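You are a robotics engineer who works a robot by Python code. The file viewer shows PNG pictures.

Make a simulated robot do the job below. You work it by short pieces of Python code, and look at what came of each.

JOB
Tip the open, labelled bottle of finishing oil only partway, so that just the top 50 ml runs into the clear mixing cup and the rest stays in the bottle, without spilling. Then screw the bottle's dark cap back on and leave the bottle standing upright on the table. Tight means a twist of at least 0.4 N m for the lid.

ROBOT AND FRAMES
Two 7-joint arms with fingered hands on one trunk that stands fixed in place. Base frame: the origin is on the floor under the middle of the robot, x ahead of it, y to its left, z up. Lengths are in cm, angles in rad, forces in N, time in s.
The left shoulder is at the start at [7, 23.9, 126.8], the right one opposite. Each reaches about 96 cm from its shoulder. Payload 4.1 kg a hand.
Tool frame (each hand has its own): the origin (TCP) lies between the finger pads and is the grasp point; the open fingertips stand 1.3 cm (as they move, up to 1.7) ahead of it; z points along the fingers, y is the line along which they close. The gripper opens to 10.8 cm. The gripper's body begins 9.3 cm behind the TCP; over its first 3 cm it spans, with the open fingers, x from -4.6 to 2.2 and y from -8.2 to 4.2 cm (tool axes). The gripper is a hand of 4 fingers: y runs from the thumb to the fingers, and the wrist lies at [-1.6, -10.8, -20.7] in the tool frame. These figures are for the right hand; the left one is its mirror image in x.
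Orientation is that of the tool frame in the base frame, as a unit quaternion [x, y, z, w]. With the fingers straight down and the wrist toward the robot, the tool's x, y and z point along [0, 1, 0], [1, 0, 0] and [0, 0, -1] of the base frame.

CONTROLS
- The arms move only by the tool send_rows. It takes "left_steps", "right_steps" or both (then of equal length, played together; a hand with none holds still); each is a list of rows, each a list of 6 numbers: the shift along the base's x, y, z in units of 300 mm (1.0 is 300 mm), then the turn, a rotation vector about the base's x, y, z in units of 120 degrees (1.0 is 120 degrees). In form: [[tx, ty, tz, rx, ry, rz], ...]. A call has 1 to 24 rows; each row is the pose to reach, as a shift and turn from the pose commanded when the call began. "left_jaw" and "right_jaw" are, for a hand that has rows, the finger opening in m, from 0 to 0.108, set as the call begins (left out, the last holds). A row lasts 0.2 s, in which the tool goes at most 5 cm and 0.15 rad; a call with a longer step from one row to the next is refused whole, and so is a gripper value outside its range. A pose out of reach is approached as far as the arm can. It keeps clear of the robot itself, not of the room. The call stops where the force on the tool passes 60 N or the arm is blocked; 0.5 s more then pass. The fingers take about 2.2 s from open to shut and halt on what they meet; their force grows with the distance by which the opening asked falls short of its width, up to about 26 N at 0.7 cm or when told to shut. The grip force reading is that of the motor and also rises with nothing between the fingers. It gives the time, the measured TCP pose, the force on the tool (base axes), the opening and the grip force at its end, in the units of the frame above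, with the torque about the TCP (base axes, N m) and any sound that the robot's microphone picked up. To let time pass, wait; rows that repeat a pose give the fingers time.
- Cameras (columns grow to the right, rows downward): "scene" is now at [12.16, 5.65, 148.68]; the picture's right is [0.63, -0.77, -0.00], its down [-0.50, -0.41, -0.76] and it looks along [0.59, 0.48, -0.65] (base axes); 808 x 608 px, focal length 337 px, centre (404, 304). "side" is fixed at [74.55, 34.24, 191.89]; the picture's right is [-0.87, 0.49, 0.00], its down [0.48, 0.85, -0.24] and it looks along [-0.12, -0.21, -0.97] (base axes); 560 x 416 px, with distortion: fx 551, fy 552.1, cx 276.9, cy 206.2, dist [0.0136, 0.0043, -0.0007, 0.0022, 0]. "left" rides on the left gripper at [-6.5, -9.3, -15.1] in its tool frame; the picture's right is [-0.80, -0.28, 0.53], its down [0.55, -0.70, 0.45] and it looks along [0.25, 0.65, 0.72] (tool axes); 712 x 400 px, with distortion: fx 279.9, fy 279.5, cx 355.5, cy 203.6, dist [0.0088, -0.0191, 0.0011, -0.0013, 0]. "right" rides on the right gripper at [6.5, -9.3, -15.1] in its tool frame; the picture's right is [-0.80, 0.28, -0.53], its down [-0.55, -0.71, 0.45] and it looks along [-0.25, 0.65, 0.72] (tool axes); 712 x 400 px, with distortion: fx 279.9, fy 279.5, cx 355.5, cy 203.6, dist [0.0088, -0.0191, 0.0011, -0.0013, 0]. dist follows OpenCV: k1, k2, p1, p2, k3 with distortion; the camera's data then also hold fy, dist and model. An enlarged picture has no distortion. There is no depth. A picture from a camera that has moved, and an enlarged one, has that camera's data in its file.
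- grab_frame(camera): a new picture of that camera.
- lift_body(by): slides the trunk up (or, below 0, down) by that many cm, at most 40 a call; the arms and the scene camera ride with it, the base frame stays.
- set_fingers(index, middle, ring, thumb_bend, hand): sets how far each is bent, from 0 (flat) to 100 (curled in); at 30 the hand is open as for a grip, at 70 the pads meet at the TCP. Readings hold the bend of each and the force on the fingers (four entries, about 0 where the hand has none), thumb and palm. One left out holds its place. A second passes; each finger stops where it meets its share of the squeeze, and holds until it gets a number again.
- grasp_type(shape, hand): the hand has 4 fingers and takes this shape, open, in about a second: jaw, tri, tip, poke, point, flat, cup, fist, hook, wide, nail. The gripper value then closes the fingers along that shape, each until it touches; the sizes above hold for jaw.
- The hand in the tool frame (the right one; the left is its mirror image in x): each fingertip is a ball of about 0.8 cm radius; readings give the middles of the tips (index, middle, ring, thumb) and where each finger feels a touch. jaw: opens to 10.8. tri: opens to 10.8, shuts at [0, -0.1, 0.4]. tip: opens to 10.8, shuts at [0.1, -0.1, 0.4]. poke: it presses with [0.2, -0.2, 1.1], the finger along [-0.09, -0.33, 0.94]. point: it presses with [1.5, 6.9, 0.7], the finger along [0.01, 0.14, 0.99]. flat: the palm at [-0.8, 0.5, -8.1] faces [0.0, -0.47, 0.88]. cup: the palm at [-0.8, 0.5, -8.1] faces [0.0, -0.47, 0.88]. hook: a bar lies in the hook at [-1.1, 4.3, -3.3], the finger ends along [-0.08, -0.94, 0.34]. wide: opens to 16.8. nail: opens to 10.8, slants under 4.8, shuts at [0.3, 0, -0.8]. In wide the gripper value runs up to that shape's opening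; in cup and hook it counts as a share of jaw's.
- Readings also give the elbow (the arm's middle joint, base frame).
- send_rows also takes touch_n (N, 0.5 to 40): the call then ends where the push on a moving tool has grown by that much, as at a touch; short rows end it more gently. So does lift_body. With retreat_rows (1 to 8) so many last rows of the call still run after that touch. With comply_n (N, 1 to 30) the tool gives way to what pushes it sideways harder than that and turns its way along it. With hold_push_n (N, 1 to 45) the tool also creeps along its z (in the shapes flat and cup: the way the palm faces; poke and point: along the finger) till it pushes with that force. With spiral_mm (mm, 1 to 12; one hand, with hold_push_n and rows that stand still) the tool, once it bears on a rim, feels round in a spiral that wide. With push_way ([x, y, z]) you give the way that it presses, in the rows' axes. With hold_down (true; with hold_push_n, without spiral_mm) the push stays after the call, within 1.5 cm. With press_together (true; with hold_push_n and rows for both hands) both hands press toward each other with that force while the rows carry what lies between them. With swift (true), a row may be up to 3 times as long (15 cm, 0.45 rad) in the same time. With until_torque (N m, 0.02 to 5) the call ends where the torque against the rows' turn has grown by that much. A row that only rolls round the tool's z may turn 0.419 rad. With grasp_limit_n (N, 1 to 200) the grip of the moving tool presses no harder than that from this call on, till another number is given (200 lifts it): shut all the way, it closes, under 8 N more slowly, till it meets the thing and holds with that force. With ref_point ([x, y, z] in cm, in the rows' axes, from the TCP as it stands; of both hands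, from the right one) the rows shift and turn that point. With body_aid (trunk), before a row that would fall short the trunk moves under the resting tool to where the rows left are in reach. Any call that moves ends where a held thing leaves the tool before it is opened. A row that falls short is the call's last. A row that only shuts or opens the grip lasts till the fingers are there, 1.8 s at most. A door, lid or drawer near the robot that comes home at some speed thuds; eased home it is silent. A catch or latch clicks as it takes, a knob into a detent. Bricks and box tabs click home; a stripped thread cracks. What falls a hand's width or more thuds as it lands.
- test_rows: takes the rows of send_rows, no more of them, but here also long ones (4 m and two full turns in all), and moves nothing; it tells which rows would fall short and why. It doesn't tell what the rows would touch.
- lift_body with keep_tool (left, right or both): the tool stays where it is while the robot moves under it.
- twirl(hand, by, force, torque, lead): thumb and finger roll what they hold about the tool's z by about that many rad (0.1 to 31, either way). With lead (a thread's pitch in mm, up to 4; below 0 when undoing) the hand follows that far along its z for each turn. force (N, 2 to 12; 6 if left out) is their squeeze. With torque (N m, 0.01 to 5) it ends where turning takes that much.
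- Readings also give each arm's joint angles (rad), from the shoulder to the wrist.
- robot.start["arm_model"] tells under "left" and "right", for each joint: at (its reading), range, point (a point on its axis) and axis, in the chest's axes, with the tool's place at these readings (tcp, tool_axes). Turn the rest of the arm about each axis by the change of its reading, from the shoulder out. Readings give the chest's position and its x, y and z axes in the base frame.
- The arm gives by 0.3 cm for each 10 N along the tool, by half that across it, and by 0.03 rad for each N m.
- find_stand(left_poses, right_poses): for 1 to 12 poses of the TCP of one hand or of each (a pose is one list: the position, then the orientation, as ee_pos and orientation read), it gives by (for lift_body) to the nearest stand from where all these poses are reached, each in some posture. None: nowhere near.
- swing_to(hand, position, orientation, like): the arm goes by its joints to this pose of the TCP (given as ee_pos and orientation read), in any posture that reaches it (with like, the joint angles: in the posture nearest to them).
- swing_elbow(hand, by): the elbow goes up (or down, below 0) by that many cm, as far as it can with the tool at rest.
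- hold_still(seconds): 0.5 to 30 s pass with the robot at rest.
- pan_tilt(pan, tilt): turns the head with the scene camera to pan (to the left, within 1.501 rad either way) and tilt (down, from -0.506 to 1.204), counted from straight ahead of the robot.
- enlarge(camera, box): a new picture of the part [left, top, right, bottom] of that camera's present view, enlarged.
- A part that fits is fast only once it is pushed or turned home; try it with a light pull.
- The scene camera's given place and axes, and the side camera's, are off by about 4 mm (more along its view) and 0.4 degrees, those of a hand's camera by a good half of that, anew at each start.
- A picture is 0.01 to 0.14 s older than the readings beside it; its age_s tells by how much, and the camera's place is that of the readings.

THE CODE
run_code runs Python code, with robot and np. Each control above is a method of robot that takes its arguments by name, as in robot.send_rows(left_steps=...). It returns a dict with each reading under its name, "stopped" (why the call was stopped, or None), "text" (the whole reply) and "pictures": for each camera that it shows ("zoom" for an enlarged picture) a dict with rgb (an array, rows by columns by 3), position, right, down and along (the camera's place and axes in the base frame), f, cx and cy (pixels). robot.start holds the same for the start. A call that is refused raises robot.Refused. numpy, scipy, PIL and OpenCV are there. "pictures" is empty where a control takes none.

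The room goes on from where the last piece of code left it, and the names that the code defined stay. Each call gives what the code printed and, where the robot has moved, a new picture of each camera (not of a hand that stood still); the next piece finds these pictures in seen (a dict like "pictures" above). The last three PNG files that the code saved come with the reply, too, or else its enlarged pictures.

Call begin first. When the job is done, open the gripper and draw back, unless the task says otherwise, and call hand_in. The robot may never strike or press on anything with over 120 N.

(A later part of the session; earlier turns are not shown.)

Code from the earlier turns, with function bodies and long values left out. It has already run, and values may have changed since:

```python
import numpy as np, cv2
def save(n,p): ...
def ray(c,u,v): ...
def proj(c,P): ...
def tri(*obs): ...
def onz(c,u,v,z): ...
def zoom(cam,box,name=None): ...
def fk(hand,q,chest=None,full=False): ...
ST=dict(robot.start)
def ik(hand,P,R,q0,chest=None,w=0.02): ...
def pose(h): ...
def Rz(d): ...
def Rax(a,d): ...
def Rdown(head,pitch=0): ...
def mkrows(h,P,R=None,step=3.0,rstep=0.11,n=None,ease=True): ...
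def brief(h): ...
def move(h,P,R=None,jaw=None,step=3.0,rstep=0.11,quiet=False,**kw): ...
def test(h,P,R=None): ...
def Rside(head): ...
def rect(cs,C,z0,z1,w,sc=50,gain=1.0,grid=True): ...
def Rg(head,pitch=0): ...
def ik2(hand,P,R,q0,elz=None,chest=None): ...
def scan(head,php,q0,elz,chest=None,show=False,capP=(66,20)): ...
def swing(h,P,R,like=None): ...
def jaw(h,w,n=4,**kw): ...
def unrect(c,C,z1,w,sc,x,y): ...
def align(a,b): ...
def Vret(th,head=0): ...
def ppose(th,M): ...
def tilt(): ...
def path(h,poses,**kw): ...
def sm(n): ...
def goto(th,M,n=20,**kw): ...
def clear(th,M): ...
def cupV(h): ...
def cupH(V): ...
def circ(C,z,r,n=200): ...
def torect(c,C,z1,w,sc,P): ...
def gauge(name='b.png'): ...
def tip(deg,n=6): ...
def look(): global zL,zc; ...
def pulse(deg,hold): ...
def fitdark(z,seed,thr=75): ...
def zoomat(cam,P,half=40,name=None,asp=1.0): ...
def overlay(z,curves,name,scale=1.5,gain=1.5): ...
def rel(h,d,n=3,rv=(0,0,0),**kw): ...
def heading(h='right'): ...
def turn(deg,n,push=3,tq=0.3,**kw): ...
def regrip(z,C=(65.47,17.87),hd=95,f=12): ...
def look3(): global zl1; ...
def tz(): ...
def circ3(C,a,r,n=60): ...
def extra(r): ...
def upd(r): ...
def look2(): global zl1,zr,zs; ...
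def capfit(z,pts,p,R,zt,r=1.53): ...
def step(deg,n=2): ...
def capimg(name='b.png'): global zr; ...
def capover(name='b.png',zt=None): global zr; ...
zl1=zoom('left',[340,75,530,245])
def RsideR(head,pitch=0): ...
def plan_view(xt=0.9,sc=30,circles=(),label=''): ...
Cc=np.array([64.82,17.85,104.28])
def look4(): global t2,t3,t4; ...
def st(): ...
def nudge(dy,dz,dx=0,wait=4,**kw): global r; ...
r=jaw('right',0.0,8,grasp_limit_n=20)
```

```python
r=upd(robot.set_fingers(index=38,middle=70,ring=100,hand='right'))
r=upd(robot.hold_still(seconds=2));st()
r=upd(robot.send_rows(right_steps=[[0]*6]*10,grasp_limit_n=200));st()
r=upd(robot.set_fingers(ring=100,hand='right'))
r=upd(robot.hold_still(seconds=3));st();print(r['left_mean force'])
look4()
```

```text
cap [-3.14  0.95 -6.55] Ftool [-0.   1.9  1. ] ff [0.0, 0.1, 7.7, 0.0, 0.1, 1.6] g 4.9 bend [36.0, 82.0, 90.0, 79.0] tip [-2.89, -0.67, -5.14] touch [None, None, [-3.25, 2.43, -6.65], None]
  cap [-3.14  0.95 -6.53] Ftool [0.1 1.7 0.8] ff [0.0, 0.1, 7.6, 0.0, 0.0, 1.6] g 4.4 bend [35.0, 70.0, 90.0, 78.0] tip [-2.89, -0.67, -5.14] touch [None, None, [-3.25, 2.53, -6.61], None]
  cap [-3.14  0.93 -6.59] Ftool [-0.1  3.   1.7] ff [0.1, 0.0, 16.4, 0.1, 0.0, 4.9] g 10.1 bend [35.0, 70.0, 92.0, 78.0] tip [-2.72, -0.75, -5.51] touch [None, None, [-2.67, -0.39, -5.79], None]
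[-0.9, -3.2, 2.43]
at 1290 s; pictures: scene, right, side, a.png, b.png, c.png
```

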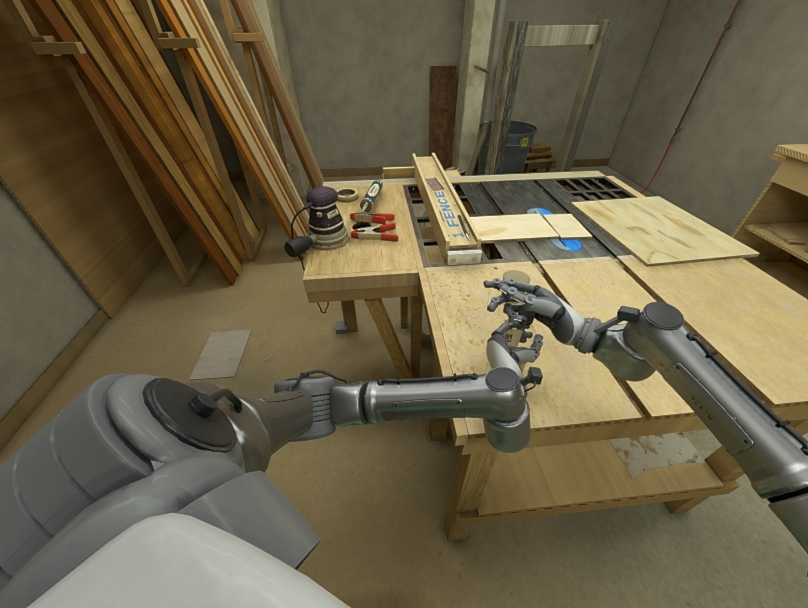

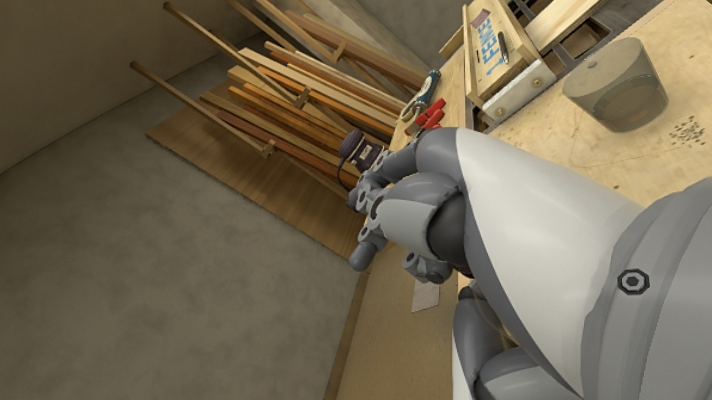

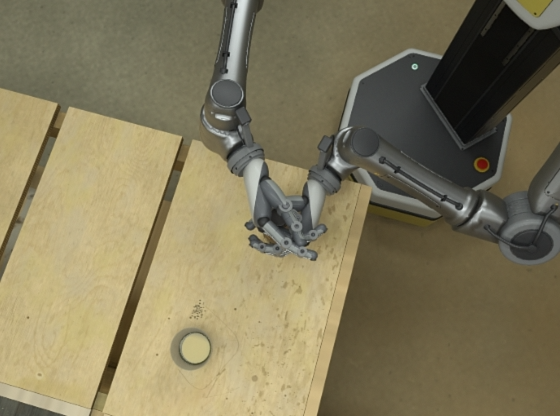

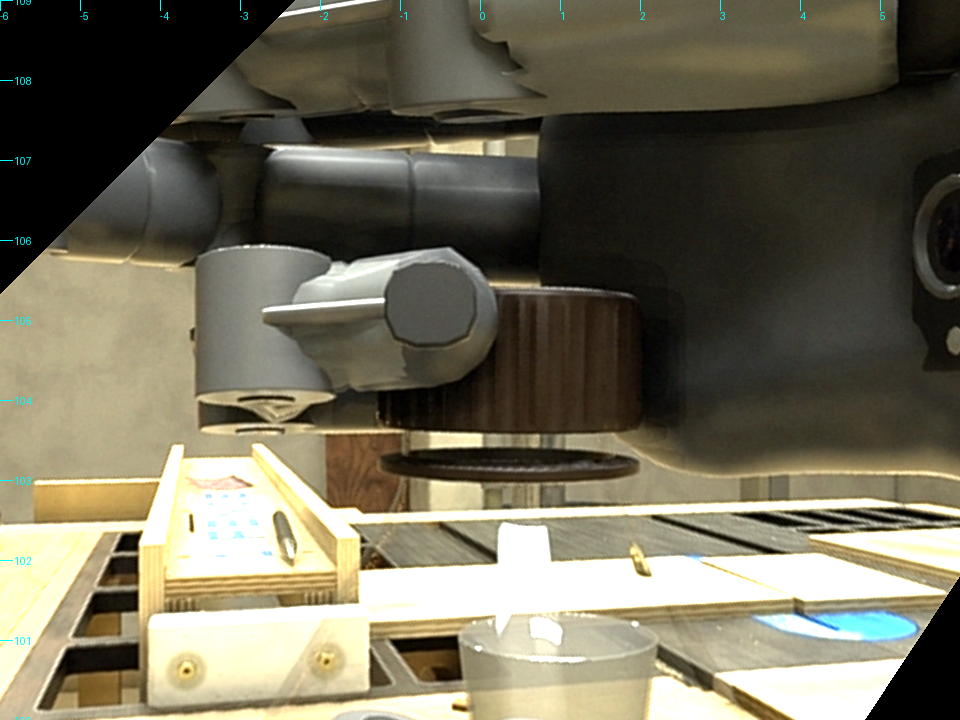

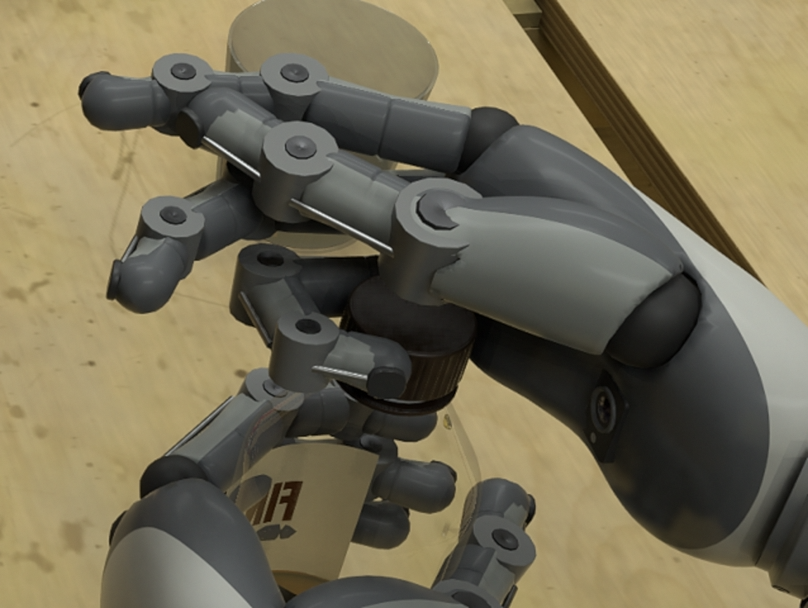

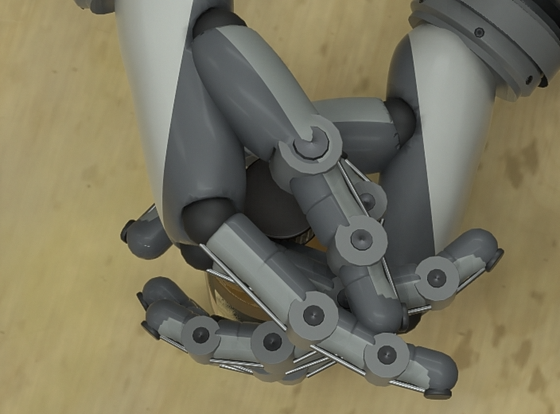

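```python
for k in range(2):
    for i in range(2):
        p,R=pose('right');F=R.T@np.array(r['right_mean force'])
        n=np.hypot(F[1],F[2])
        if n<0.7: break
        d=F[1:]/n*min(0.2,0.07*n)
        nudge(d[0],d[1],wait=6)
    r=upd(robot.set_fingers(ring=100,hand='right'))
    r=upd(robot.hold_still(seconds=3));st()
look4()
```

```text
cap [-3.36  0.7  -6.62] Ftool [-0.   1.1  1.2] ff [0.0, 0.0, 15.8, 0.0, 0.1, 5.4] g 10.4 bend [35.0, 70.0, 93.0, 78.0] tip [-2.72, -0.75, -5.51] touch [None, None, [-2.66, -0.51, -5.82], None]
  cap [-3.26  0.73 -6.82] Ftool [-0.   0.5  0.2] ff [0.0, 0.1, 14.9, 0.0, 0.1, 6.5] g 10.8 bend [35.0, 70.0, 93.0, 78.0] tip [-2.72, -0.75, -5.51] touch [None, None, [-2.68, -0.49, -5.72], None]
  cap [-3.26  0.71 -6.84] Ftool [0.1 1.8 1.1] ff [0.0, 0.1, 18.1, 0.1, 0.1, 8.7] g 13.3 bend [35.0, 70.0, 94.0, 78.0] tip [-2.67, -1.0, -5.67] touch [None, None, [-2.68, -0.73, -6.04], None]
  cap [-3.28  0.51 -6.83] Ftool [0.  1.  0.9] ff [0.0, 0.1, 16.8, 0.0, 0.0, 8.1] g 12.4 bend [35.0, 70.0, 94.0, 78.0] tip [-2.67, -1.0, -5.67] touch [None, None, [-2.7, -0.65, -6.16], None]
  cap [-3.26  0.45 -6.78] Ftool [ 0.1 -0.3  0.1] ff [0.1, 0.1, 16.4, 0.1, 0.1, 8.8] g 12.6 bend [35.0, 70.0, 94.0, 78.0] tip [-2.63, -0.96, -5.75] touch [None, None, [-2.7, -0.68, -6.15], None]
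  cap [-3.26  0.43 -6.79] Ftool [0.1 0.6 0.4] ff [0.0, 0.1, 18.4, 0.0, 0.0, 10.6] g 14.7 bend [35.0, 70.0, 95.0, 78.0] tip [-2.71, -1.23, -5.88] touch [None, None, [-2.69, -0.75, -6.17], None]
at 1307 s; pictures: scene, right, side, a.png, b.png, c.png
```

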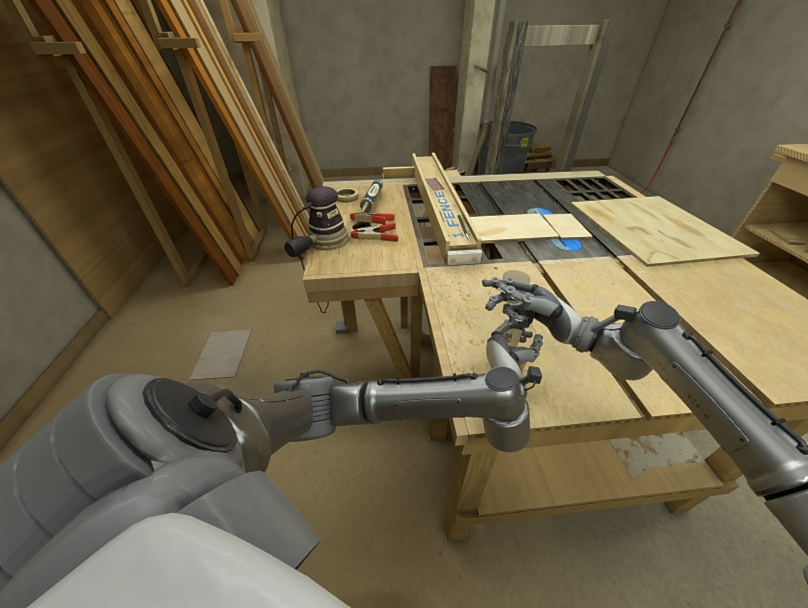

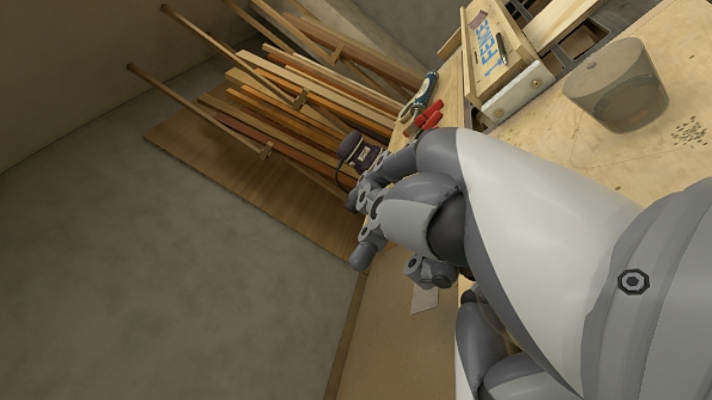

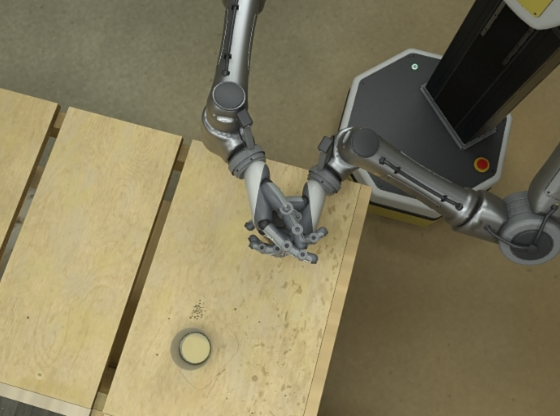

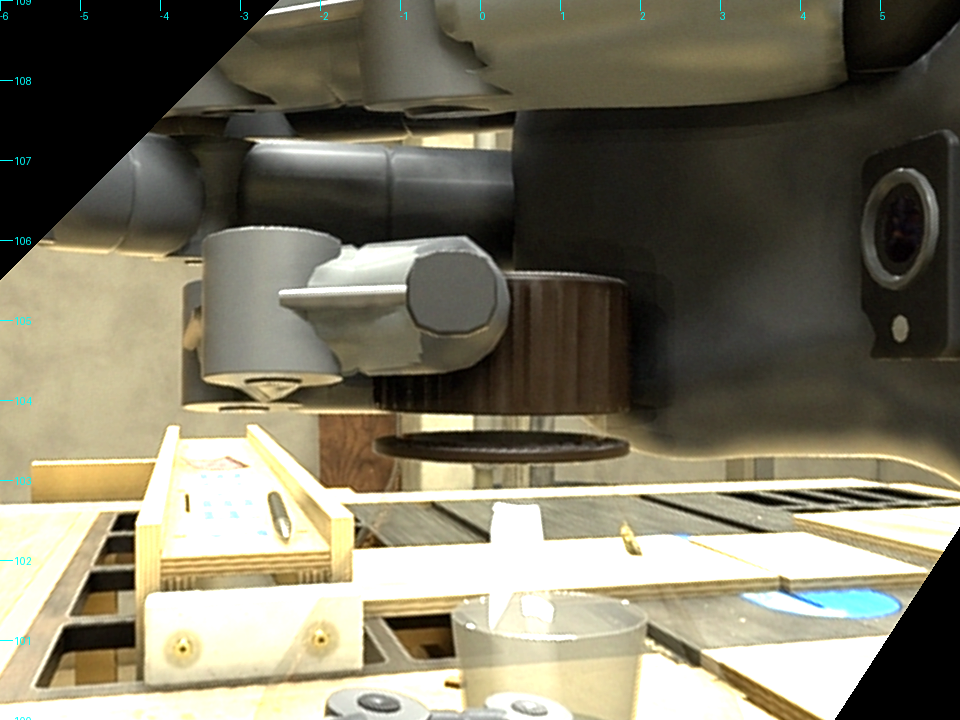

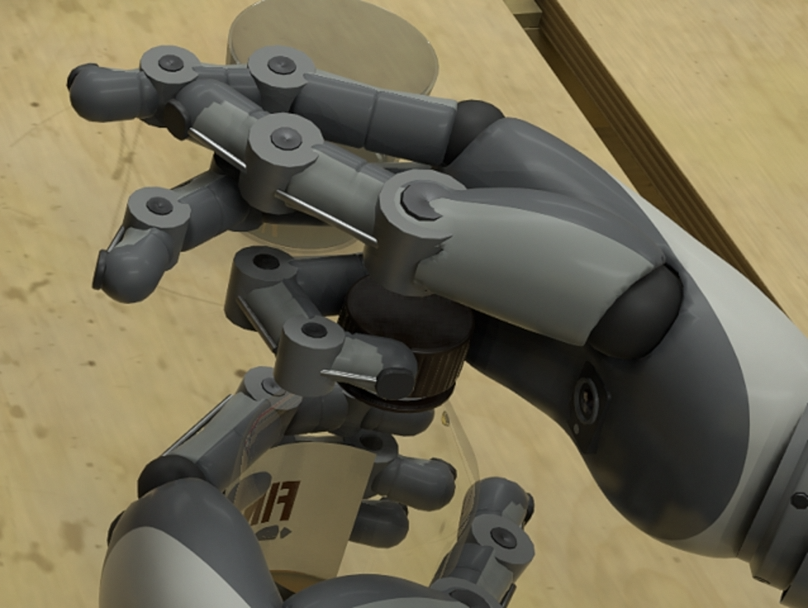

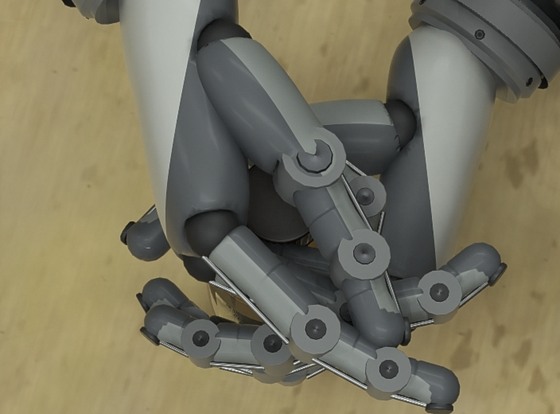

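```python
nudge(0,0,dx=-0.12)
for k in range(4):
    r=upd(robot.set_fingers(ring=100,hand='right'))
    r=upd(robot.hold_still(seconds=2));st()
    p,R=pose('right');F=R.T@np.array(r['right_mean force']);n=np.hypot(F[1],F[2])
    if n>1.0:
        d=F[1:]/n*min(0.2,0.07*n);nudge(d[0],d[1],wait=6)
def twist(deg,n=2,wait=2,C=None):
    global r
    p,R=pose('right');C=Cc if C is None else C
    rows=[[0,0,0,0,0,deg/120*s] for s in list(np.arange(1,n+1)/n)+[1]*wait]
    r=upd(robot.send_rows(right_steps=rows,ref_point=(C-p).tolist()))
    p,R=pose('right');F=np.array(r.get('right_mean force',r['right_wrist_force']))
    T=np.array(r['right_ft_torque'])+np.cross((p-C)/100,F)
    pl,_=pose('left');FL=np.array(r.get('left_mean force',r['left_wrist_force']));TL=np.array(r['left_ft_torque'])+np.cross((pl-C)/100,FL)
    print('hd %.1f Tz %.2f left %.2f'%(heading(),T[2],TL[2]),'F',F,'FL',FL,'ff',ST['right_finger forces'],'tip',ST['right_fingertips'][2],r['stopped'])
    return T[2],F
for i in range(6):
    T,F=twist(-3)
    if np.hypot(F[0],F[1])>5 or T>0.55 or r['stopped']:break
look4()
```

```text
cap [-3.25  0.43 -6.79] Ftool [-0.1  0.7  0.5] ff [0.1, 0.1, 18.7, 0.1, 0.0, 10.5] g 14.4 bend [35.0, 70.0, 95.0, 78.0] tip [-2.71, -1.23, -5.88] touch [None, None, [-2.71, -0.75, -6.2], None]
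  cap [-3.24  0.43 -6.8 ] Ftool [0.  1.5 1.1] ff [0.1, 0.1, 20.8, 0.0, 0.1, 10.0] g 15.4 bend [35.0, 70.0, 96.0, 79.0] tip [-2.64, -1.39, -6.13] touch [None, None, [-2.66, -0.97, -6.35], None]
  cap [-3.33  0.33 -6.96] Ftool [0.1 0.2 0.8] ff [0.0, 0.0, 19.9, 0.0, 0.0, 10.0] g 15.3 bend [35.0, 70.0, 96.0, 79.0] tip [-2.64, -1.39, -6.13] touch [None, None, [-2.54, -1.04, -6.38], None]
  cap [-3.33  0.3  -6.95] Ftool [0.8 0.9 1.1] ff [0.0, 0.0, 26.5, 0.0, 0.1, 7.3] g 17.2 bend [35.0, 70.0, 98.0, 79.0] tip [-2.49, -1.47, -6.56] touch [None, None, [-2.61, -1.14, -6.43], None]
  cap [-3.27  0.29 -6.96] Ftool [ 1.5 -0.4  0.1] ff [0.1, 0.1, 21.4, 0.0, 0.0, 5.2] g 13.3 bend [35.0, 70.0, 97.0, 79.0] tip [-2.78, -1.54, -6.35] touch [None, None, [-2.79, -1.13, -6.27], None]
  cap [-3.28  0.27 -6.99] Ftool [ 1.3 -0.3  0.1] ff [0.0, 0.0, 21.0, 0.1, 0.0, 5.8] g 13.9 bend [35.0, 70.0, 98.0, 79.0] tip [-2.91, -1.58, -6.5] touch [None, None, [-2.75, -1.1, -6.38], None]
  cap [-3.28  0.27 -6.99] Ftool [ 1.2 -0.7 -0.1] ff [0.1, 0.0, 20.3, 0.1, 0.0, 5.8] g 12.8 bend [35.0, 70.0, 98.0, 79.0] tip [-2.92, -1.6, -6.52] touch [None, None, [-2.79, -1.07, -6.4], None]
hd 39.0 Tz 0.06 left 0.01 F [-0.67  0.17  1.97] FL [0.9  0.39 0.52] ff [0.1, 0.1, 21.3, 0.0, 0.0, 6.8] tip [-2.76, -1.61, -6.51] None
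hd 36.4 Tz 0.17 left -0.08 F [-0.58  1.1   2.32] FL [ 0.4  -0.94  0.44] ff [0.0, 0.0, 23.2, 0.0, 0.0, 8.9] tip [-2.65, -1.62, -6.51] None
hd 33.1 Tz 0.15 left -0.04 F [-0.1   0.95  0.52] FL [ 0.04 -0.92  1.02] ff [0.1, 0.0, 21.9, 0.0, 0.0, 10.8] tip [-2.59, -1.51, -6.5] None
hd 30.0 Tz 0.14 left -0.08 F [-0.29  1.51  0.87] FL [ 0.07 -1.29  1.11] ff [0.1, 0.0, 21.0, 0.1, 0.1, 11.3] tip [-2.41, -1.65, -6.41] None
hd 27.3 Tz 0.10 left -0.09 F [0.43 1.47 0.4 ] FL [-0.58 -1.74  1.66] ff [0.1, 0.0, 22.1, 0.0, 0.0, 11.6] tip [-2.4, -1.6, -6.5] None
hd 24.1 Tz 0.00 left -0.10 F [0.54 2.05 0.49] FL [-0.28 -2.04  1.56] ff [0.0, 0.0, 22.9, 0.0, 0.1, 10.7] tip [-2.42, -1.51, -6.56] None
at 1334 s; pictures: scene, right, side, a.png, b.png, c.png
```

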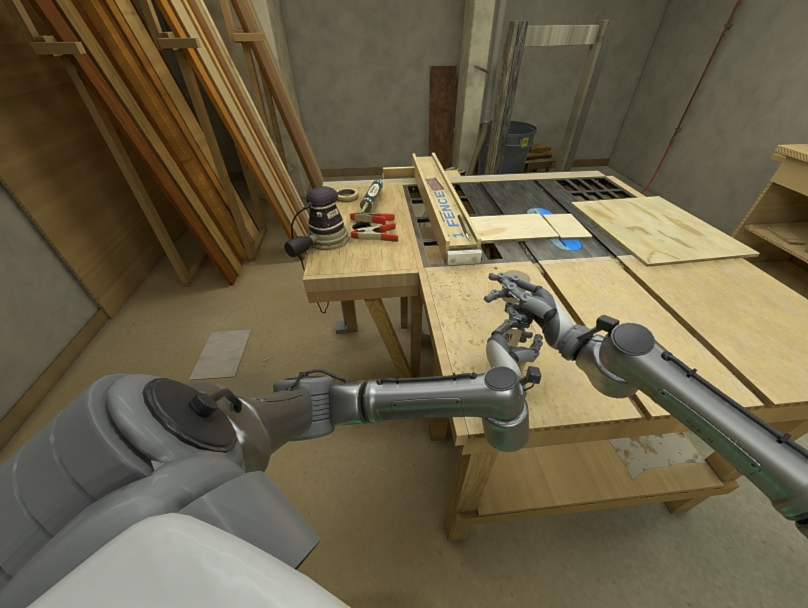

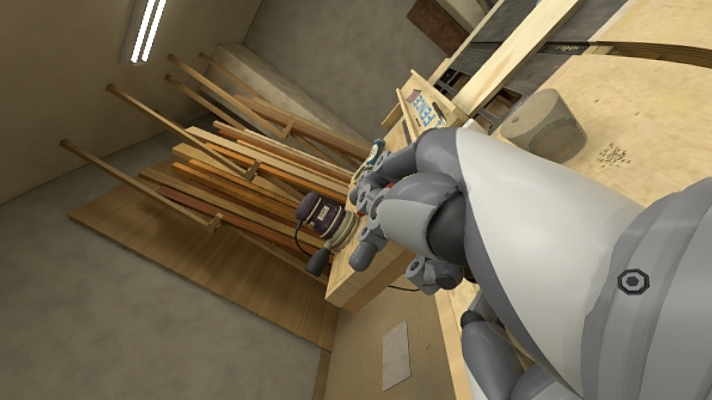

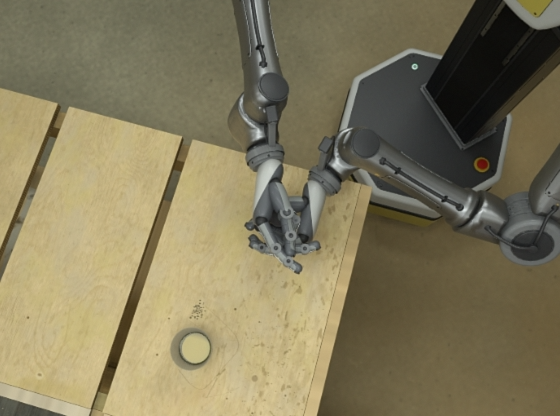

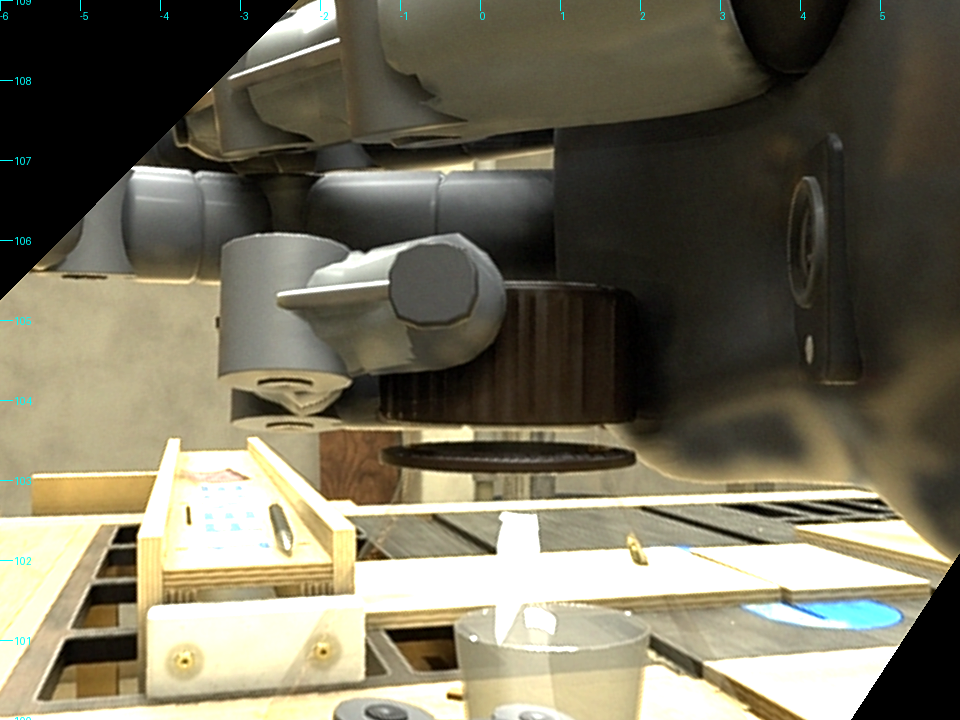

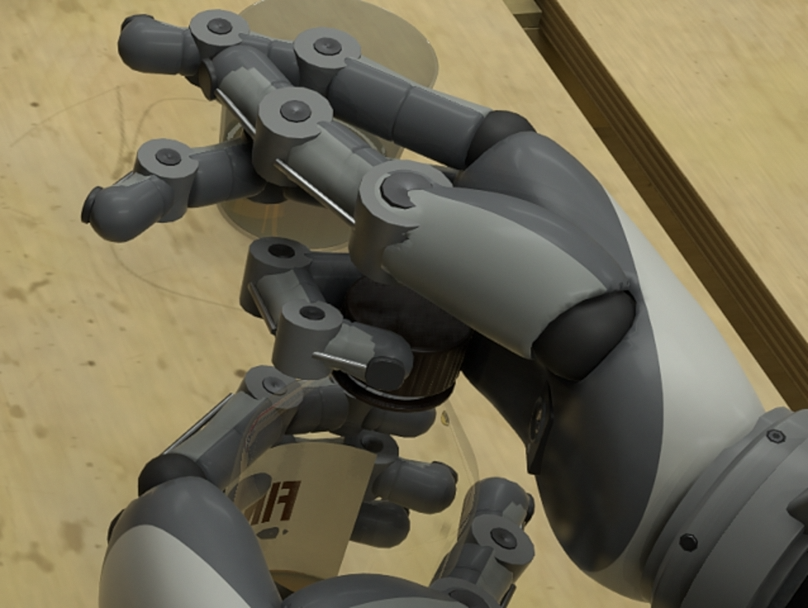

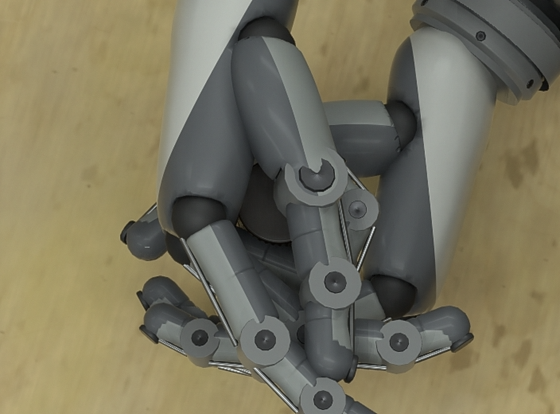

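```python
def strip():
    z=zoom('left',[385,120,485,205]);return rect([z],Cc[:2],103.0,104.6,2.4,200,3.5,grid=False)
S_=[strip()]
for i in range(3):
    twist(-2.5);S_.append(strip())
save('a.png',np.vstack(S_))
import os;print(len(os.listdir('.')),sorted(os.listdir('.'))[-12:])
```

```text
hd 21.7 Tz 0.11 left -0.10 F [0.16 1.58 0.38] FL [-0.02 -1.25  1.51] ff [0.0, 0.1, 21.8, 0.1, 0.1, 10.2] tip [-2.55, -1.45, -6.31] None
hd 19.2 Tz 0.08 left -0.08 F [0.12 1.69 0.6 ] FL [ 0.42 -1.55  1.5 ] ff [0.0, 0.0, 17.7, 0.0, 0.1, 9.2] tip [-2.81, -1.54, -6.54] None
hd 16.7 Tz 0.04 left -0.10 F [0.42 1.16 1.  ] FL [-0.17 -1.62  1.1 ] ff [0.1, 0.1, 16.7, 0.0, 0.1, 9.0] tip [-2.82, -1.49, -6.49] None
10 ['.link', '.mark', '.new', '.shown', 'a.png', 'b.png', 'c.png', 'now.json', 'pics', 'printed.txt']
at 1338 s; pictures: scene, right, side, a.png
```

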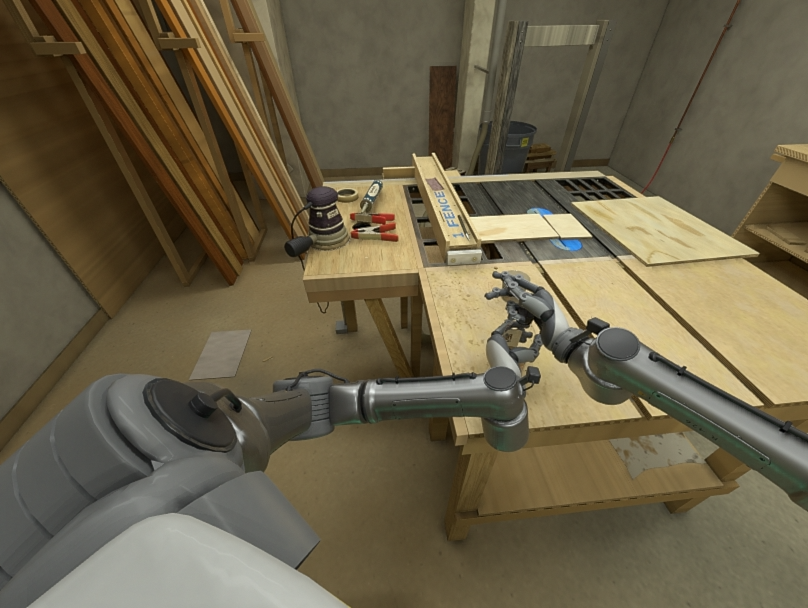

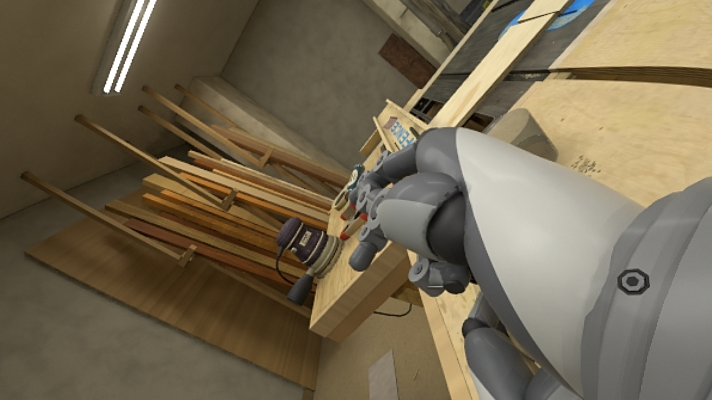

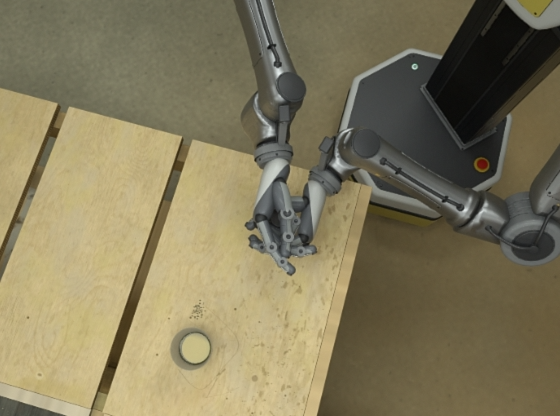

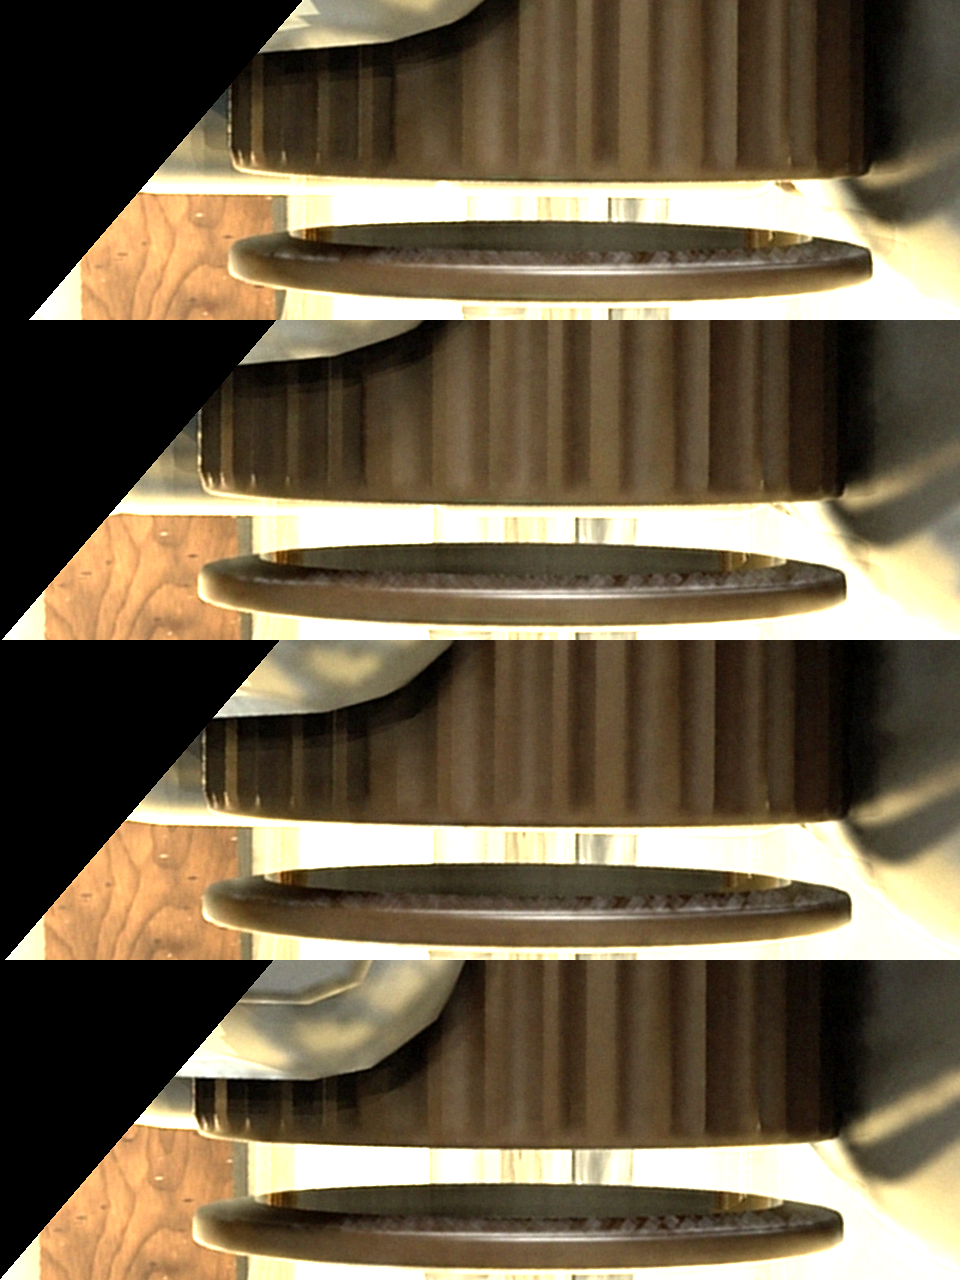

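```python
twist(1.5)
r=upd(robot.set_fingers(middle=45,ring=45,hand='right'));r=upd(robot.hold_still(seconds=2));st()
nudge(-0.5,-1.0,wait=2)
r=rel('right',[0,0,9],12,touch_n=3)
r=upd(robot.grasp_type(shape='jaw',hand='right'))
r=upd(robot.hold_still(seconds=1));print(r['left_mean force'],ST['left_finger forces'])
RS=Rdown(60)
test('right',[66,14,116],RS)
```

```text
hd 17.8 Tz 0.01 left 0.01 F [-0.06  1.55  0.59] FL [-0.2  -2.05  1.2 ] ff [0.0, 0.0, 18.1, 0.0, 0.0, 8.8] tip [-2.76, -1.55, -6.61] None
  cap [-3.13  0.2  -6.97] Ftool [ 0.1  0.7 -0.6] ff [0.1, 0.1, 0.0, 0.0, 0.0, 0.8] g 0.4 bend [35.0, 45.0, 50.0, 78.0] tip [-2.83, 3.75, -0.23] touch None
  cap [-3.23  0.76 -5.95] Ftool [-0.1  0.2  0.3] ff [0.1, 0.0, 0.0, 0.0, 0.1, 0.0] g 0.0 bend [35.0, 45.0, 45.0, 78.0] tip [-2.76, 4.19, 0.0] touch None
right t 1348.3 p [ 62.18  23.33 116.43] F [-0.6, 0.2, 0.1] T [0.01, -0.03, 0.03] open 1.26 grip 0.0 stopped None
[-0.26, -0.1, 1.07] [15.8, 12.3, 3.5, 0.0, 31.9, 0.0]
every row is in reach
right fingertips at the last pose, as now bent (base frame): [[68.1, 19.3, 115.5], [69.9, 18.8, 115.6], [71.5, 18.0, 116.0], [63.6, 8.4, 115.8]]
at 1350 s; pictures: scene, right, side
```

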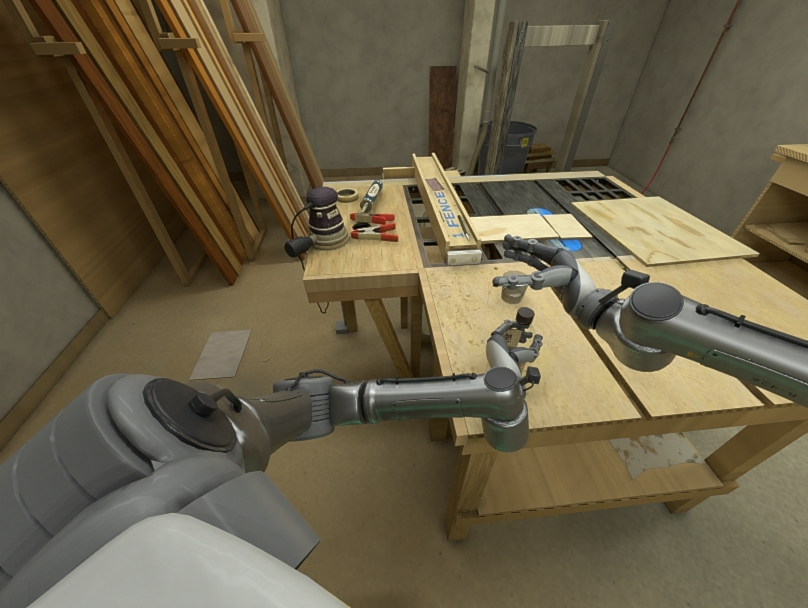

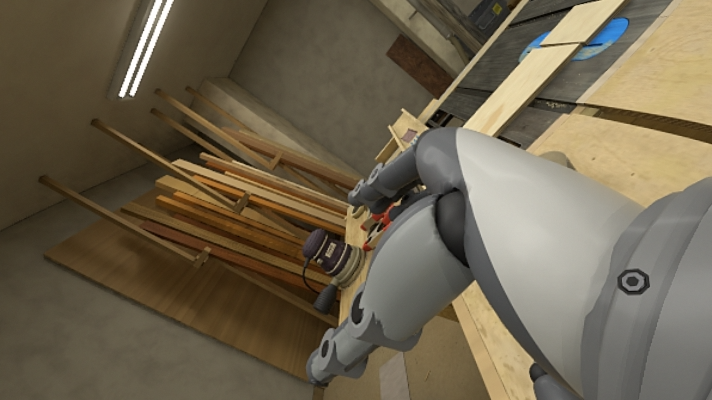

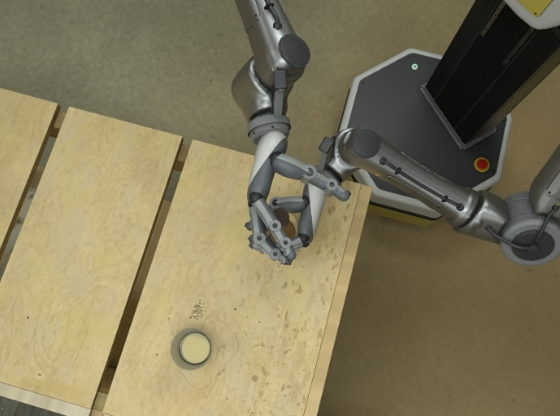

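```python
RS=Rdown(98);cap_t=np.array([-0.1,-0.05,0])
P=np.r_[Cc[:2],116]-RS@cap_t
test('right',P,RS)
r=move('right',P,RS,step=2,rstep=0.08);print(ST['right_joint angles'],ST['right_elbow'])
r=upd(robot.grasp_type(shape='tri',hand='right'))
r=jaw('right',0.045,6,grasp_limit_n=5)
r=move('right',np.r_[P[:2],105.8],RS,step=0.8,touch_n=2.5)
N=np.r_[Cc[:2],103]
def look5():
    global zl1
    zl1=zoom('left',[330,65,540,250]);save('a.png',rect([zl1],N[:2],102,107.5,4,120,2.2))
capover();look5()
```

```text
every row is in reach
right fingertips at the last pose, as now bent (base frame): [[63.2, 23.4, 115.5], [64.9, 24.1, 115.6], [66.6, 24.5, 116.0], [66.3, 12.0, 115.9]]
right t 1356.2 p [ 64.76  18.02 116.03] F [-0.5, -0.5, -0.1] T [0.0, -0.02, 0.05] open 10.36 grip 0.0 stopped None
[1.663, 0.332, -1.133, 1.208, 1.932, -1.171, -0.534] [47.12, -20.14, 133.41]
right t 1360.0 p [ 64.78  17.99 116.01] F [0.5, 0.4, -0.3] T [0.0, -0.01, -0.01] open 4.48 grip 0.0 stopped None
[53.0, 54.0, 95.0, 53.0] [0.1, 0.0, 0.1, 0.1, 0.0, 0.0] [[0.94, 2.96, 0.58], [-0.89, 3.01, 0.38], [-2.71, -0.83, -6.01], [-0.35, -3.09, 0.37]]
right t 1364.6 p [ 64.67  17.76 105.88] F [0.3, 1.2, -0.1] T [0.01, 0.0, 0.0] open 4.48 grip 0.0 stopped None
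at 1365 s; pictures: scene, right, side, b.png, a.png
```

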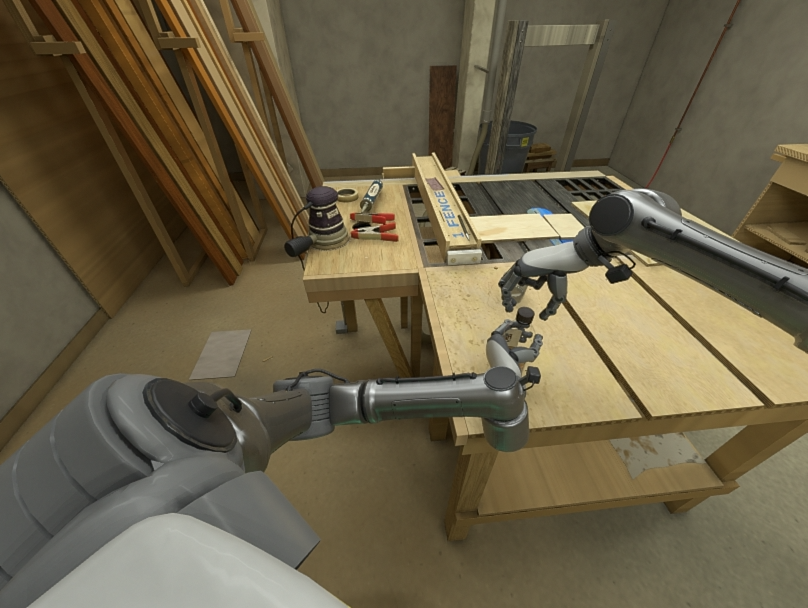

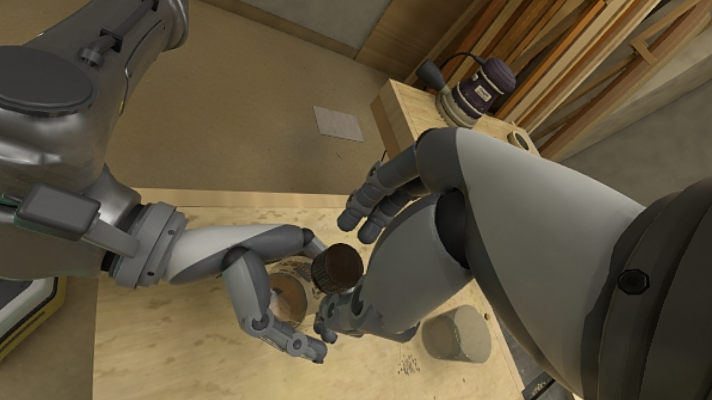

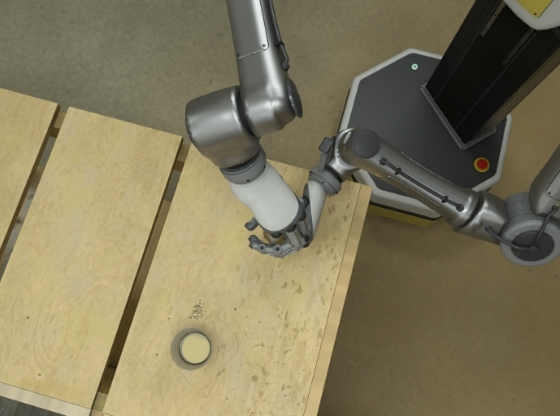

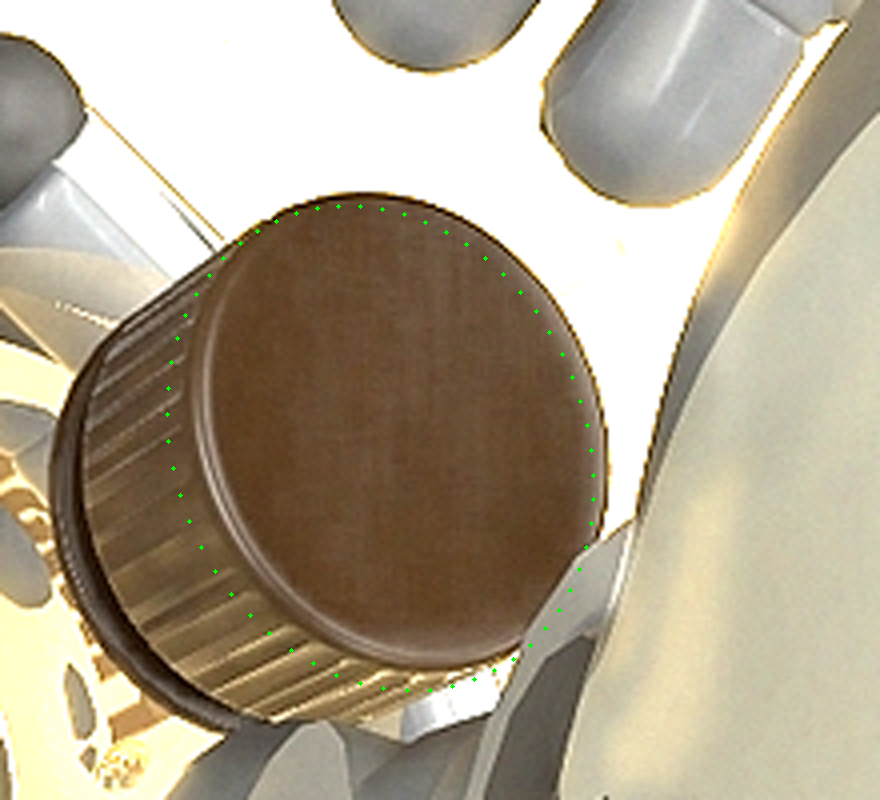

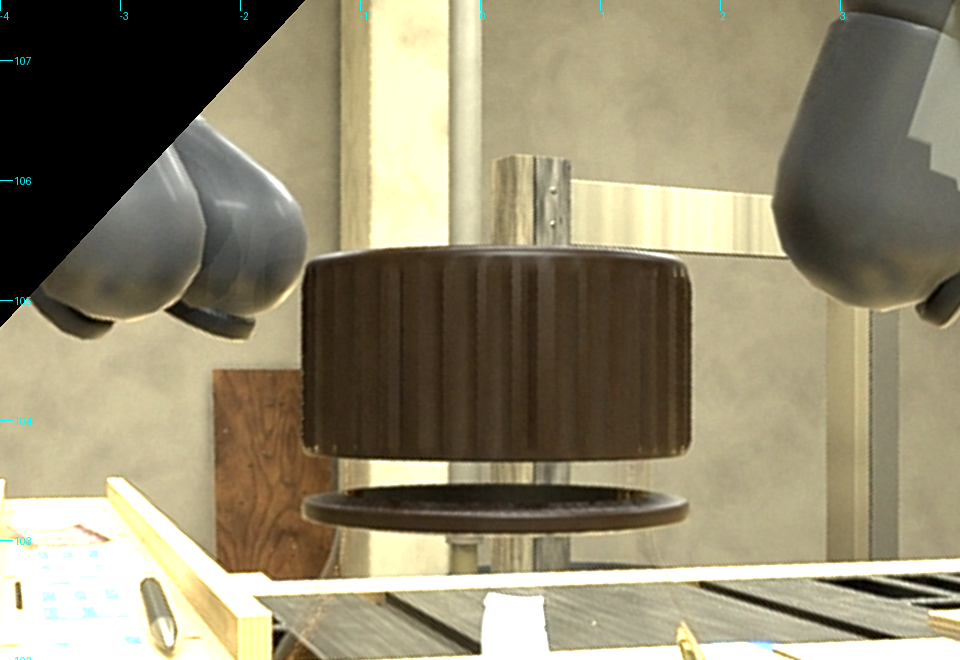

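```python
p,R=pose('right')
strip0=strip()
r=rel('right',R@np.array([-0.05,0.08,0])+[0,0,0.08])
r=jaw('right',0.0,10,grasp_limit_n=4);print(r['right_mean force'],r.get('right_touch'))
def betas(k=4):
    global r
    tp=[];tc=[];Fs=[]
    for i in range(k):
        r=upd(robot.hold_still(seconds=0.5))
        if 'right_touch' not in r or any(r['right_touch'][j] is None for j in (0,1,3)): print('lost',r.get('right_touch'));return
        tp.append([r['right_fingertips'][j] for j in (0,1,3)]);tc.append([r['right_touch'][j] for j in (0,1,3)]);Fs.append(r['right_mean force'])
    tp=np.mean(tp,0);tc=np.mean(tc,0);d=tc-tp
    print('beta',np.degrees(np.arctan2(d[:,2],np.hypot(d[:,0],d[:,1]))).round(0),'touch',tc.round(2).tolist(),'F',np.mean(Fs,0).round(1),'ff',ST['right_finger forces'],'g',ST['right_gripper_force'],'z',ST['right_ee_pos'],'LF',r['left_mean force'])
betas();look5()
```

```text
right t 1365.7 p [ 64.73  18.07 105.91] F [-0.4, 0.5, 0.7] T [0.02, 0.01, 0.02] open 4.48 grip 0.0 stopped None
right t 1369.2 p [ 64.56  17.92 106.07] F [0.1, 1.3, 2.3] T [0.0, 0.01, 0.0] open 2.26 grip 3.9 stopped None
[64.0, 62.0, 100.0, 61.0] [3.1, 0.6, 0.0, 0.0, 2.7, 0.0] [[0.99, 1.63, 0.36], [-0.91, 1.87, 0.4], [-2.71, -0.58, -6.89], [-0.13, -2.12, 0.31]]
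[-0.21, 0.77, 1.66] [[0.71, 1.14, 0.75], [-0.65, 1.41, 0.73], None, [-0.12, -1.58, 0.73]]
beta [43. 38. 43.] touch [[0.7, 1.23, 0.82], [-0.73, 1.4, 0.79], [-0.12, -1.59, 0.81]] F [-0.3  1.1  2.5] ff [3.2, 0.7, 0.1, 0.0, 2.5, 0.0] g 4.1 z [64.56, 17.91, 106.07] LF [0.36, -0.84, 0.52]
at 1371 s; pictures: scene, right, side, a.png
```

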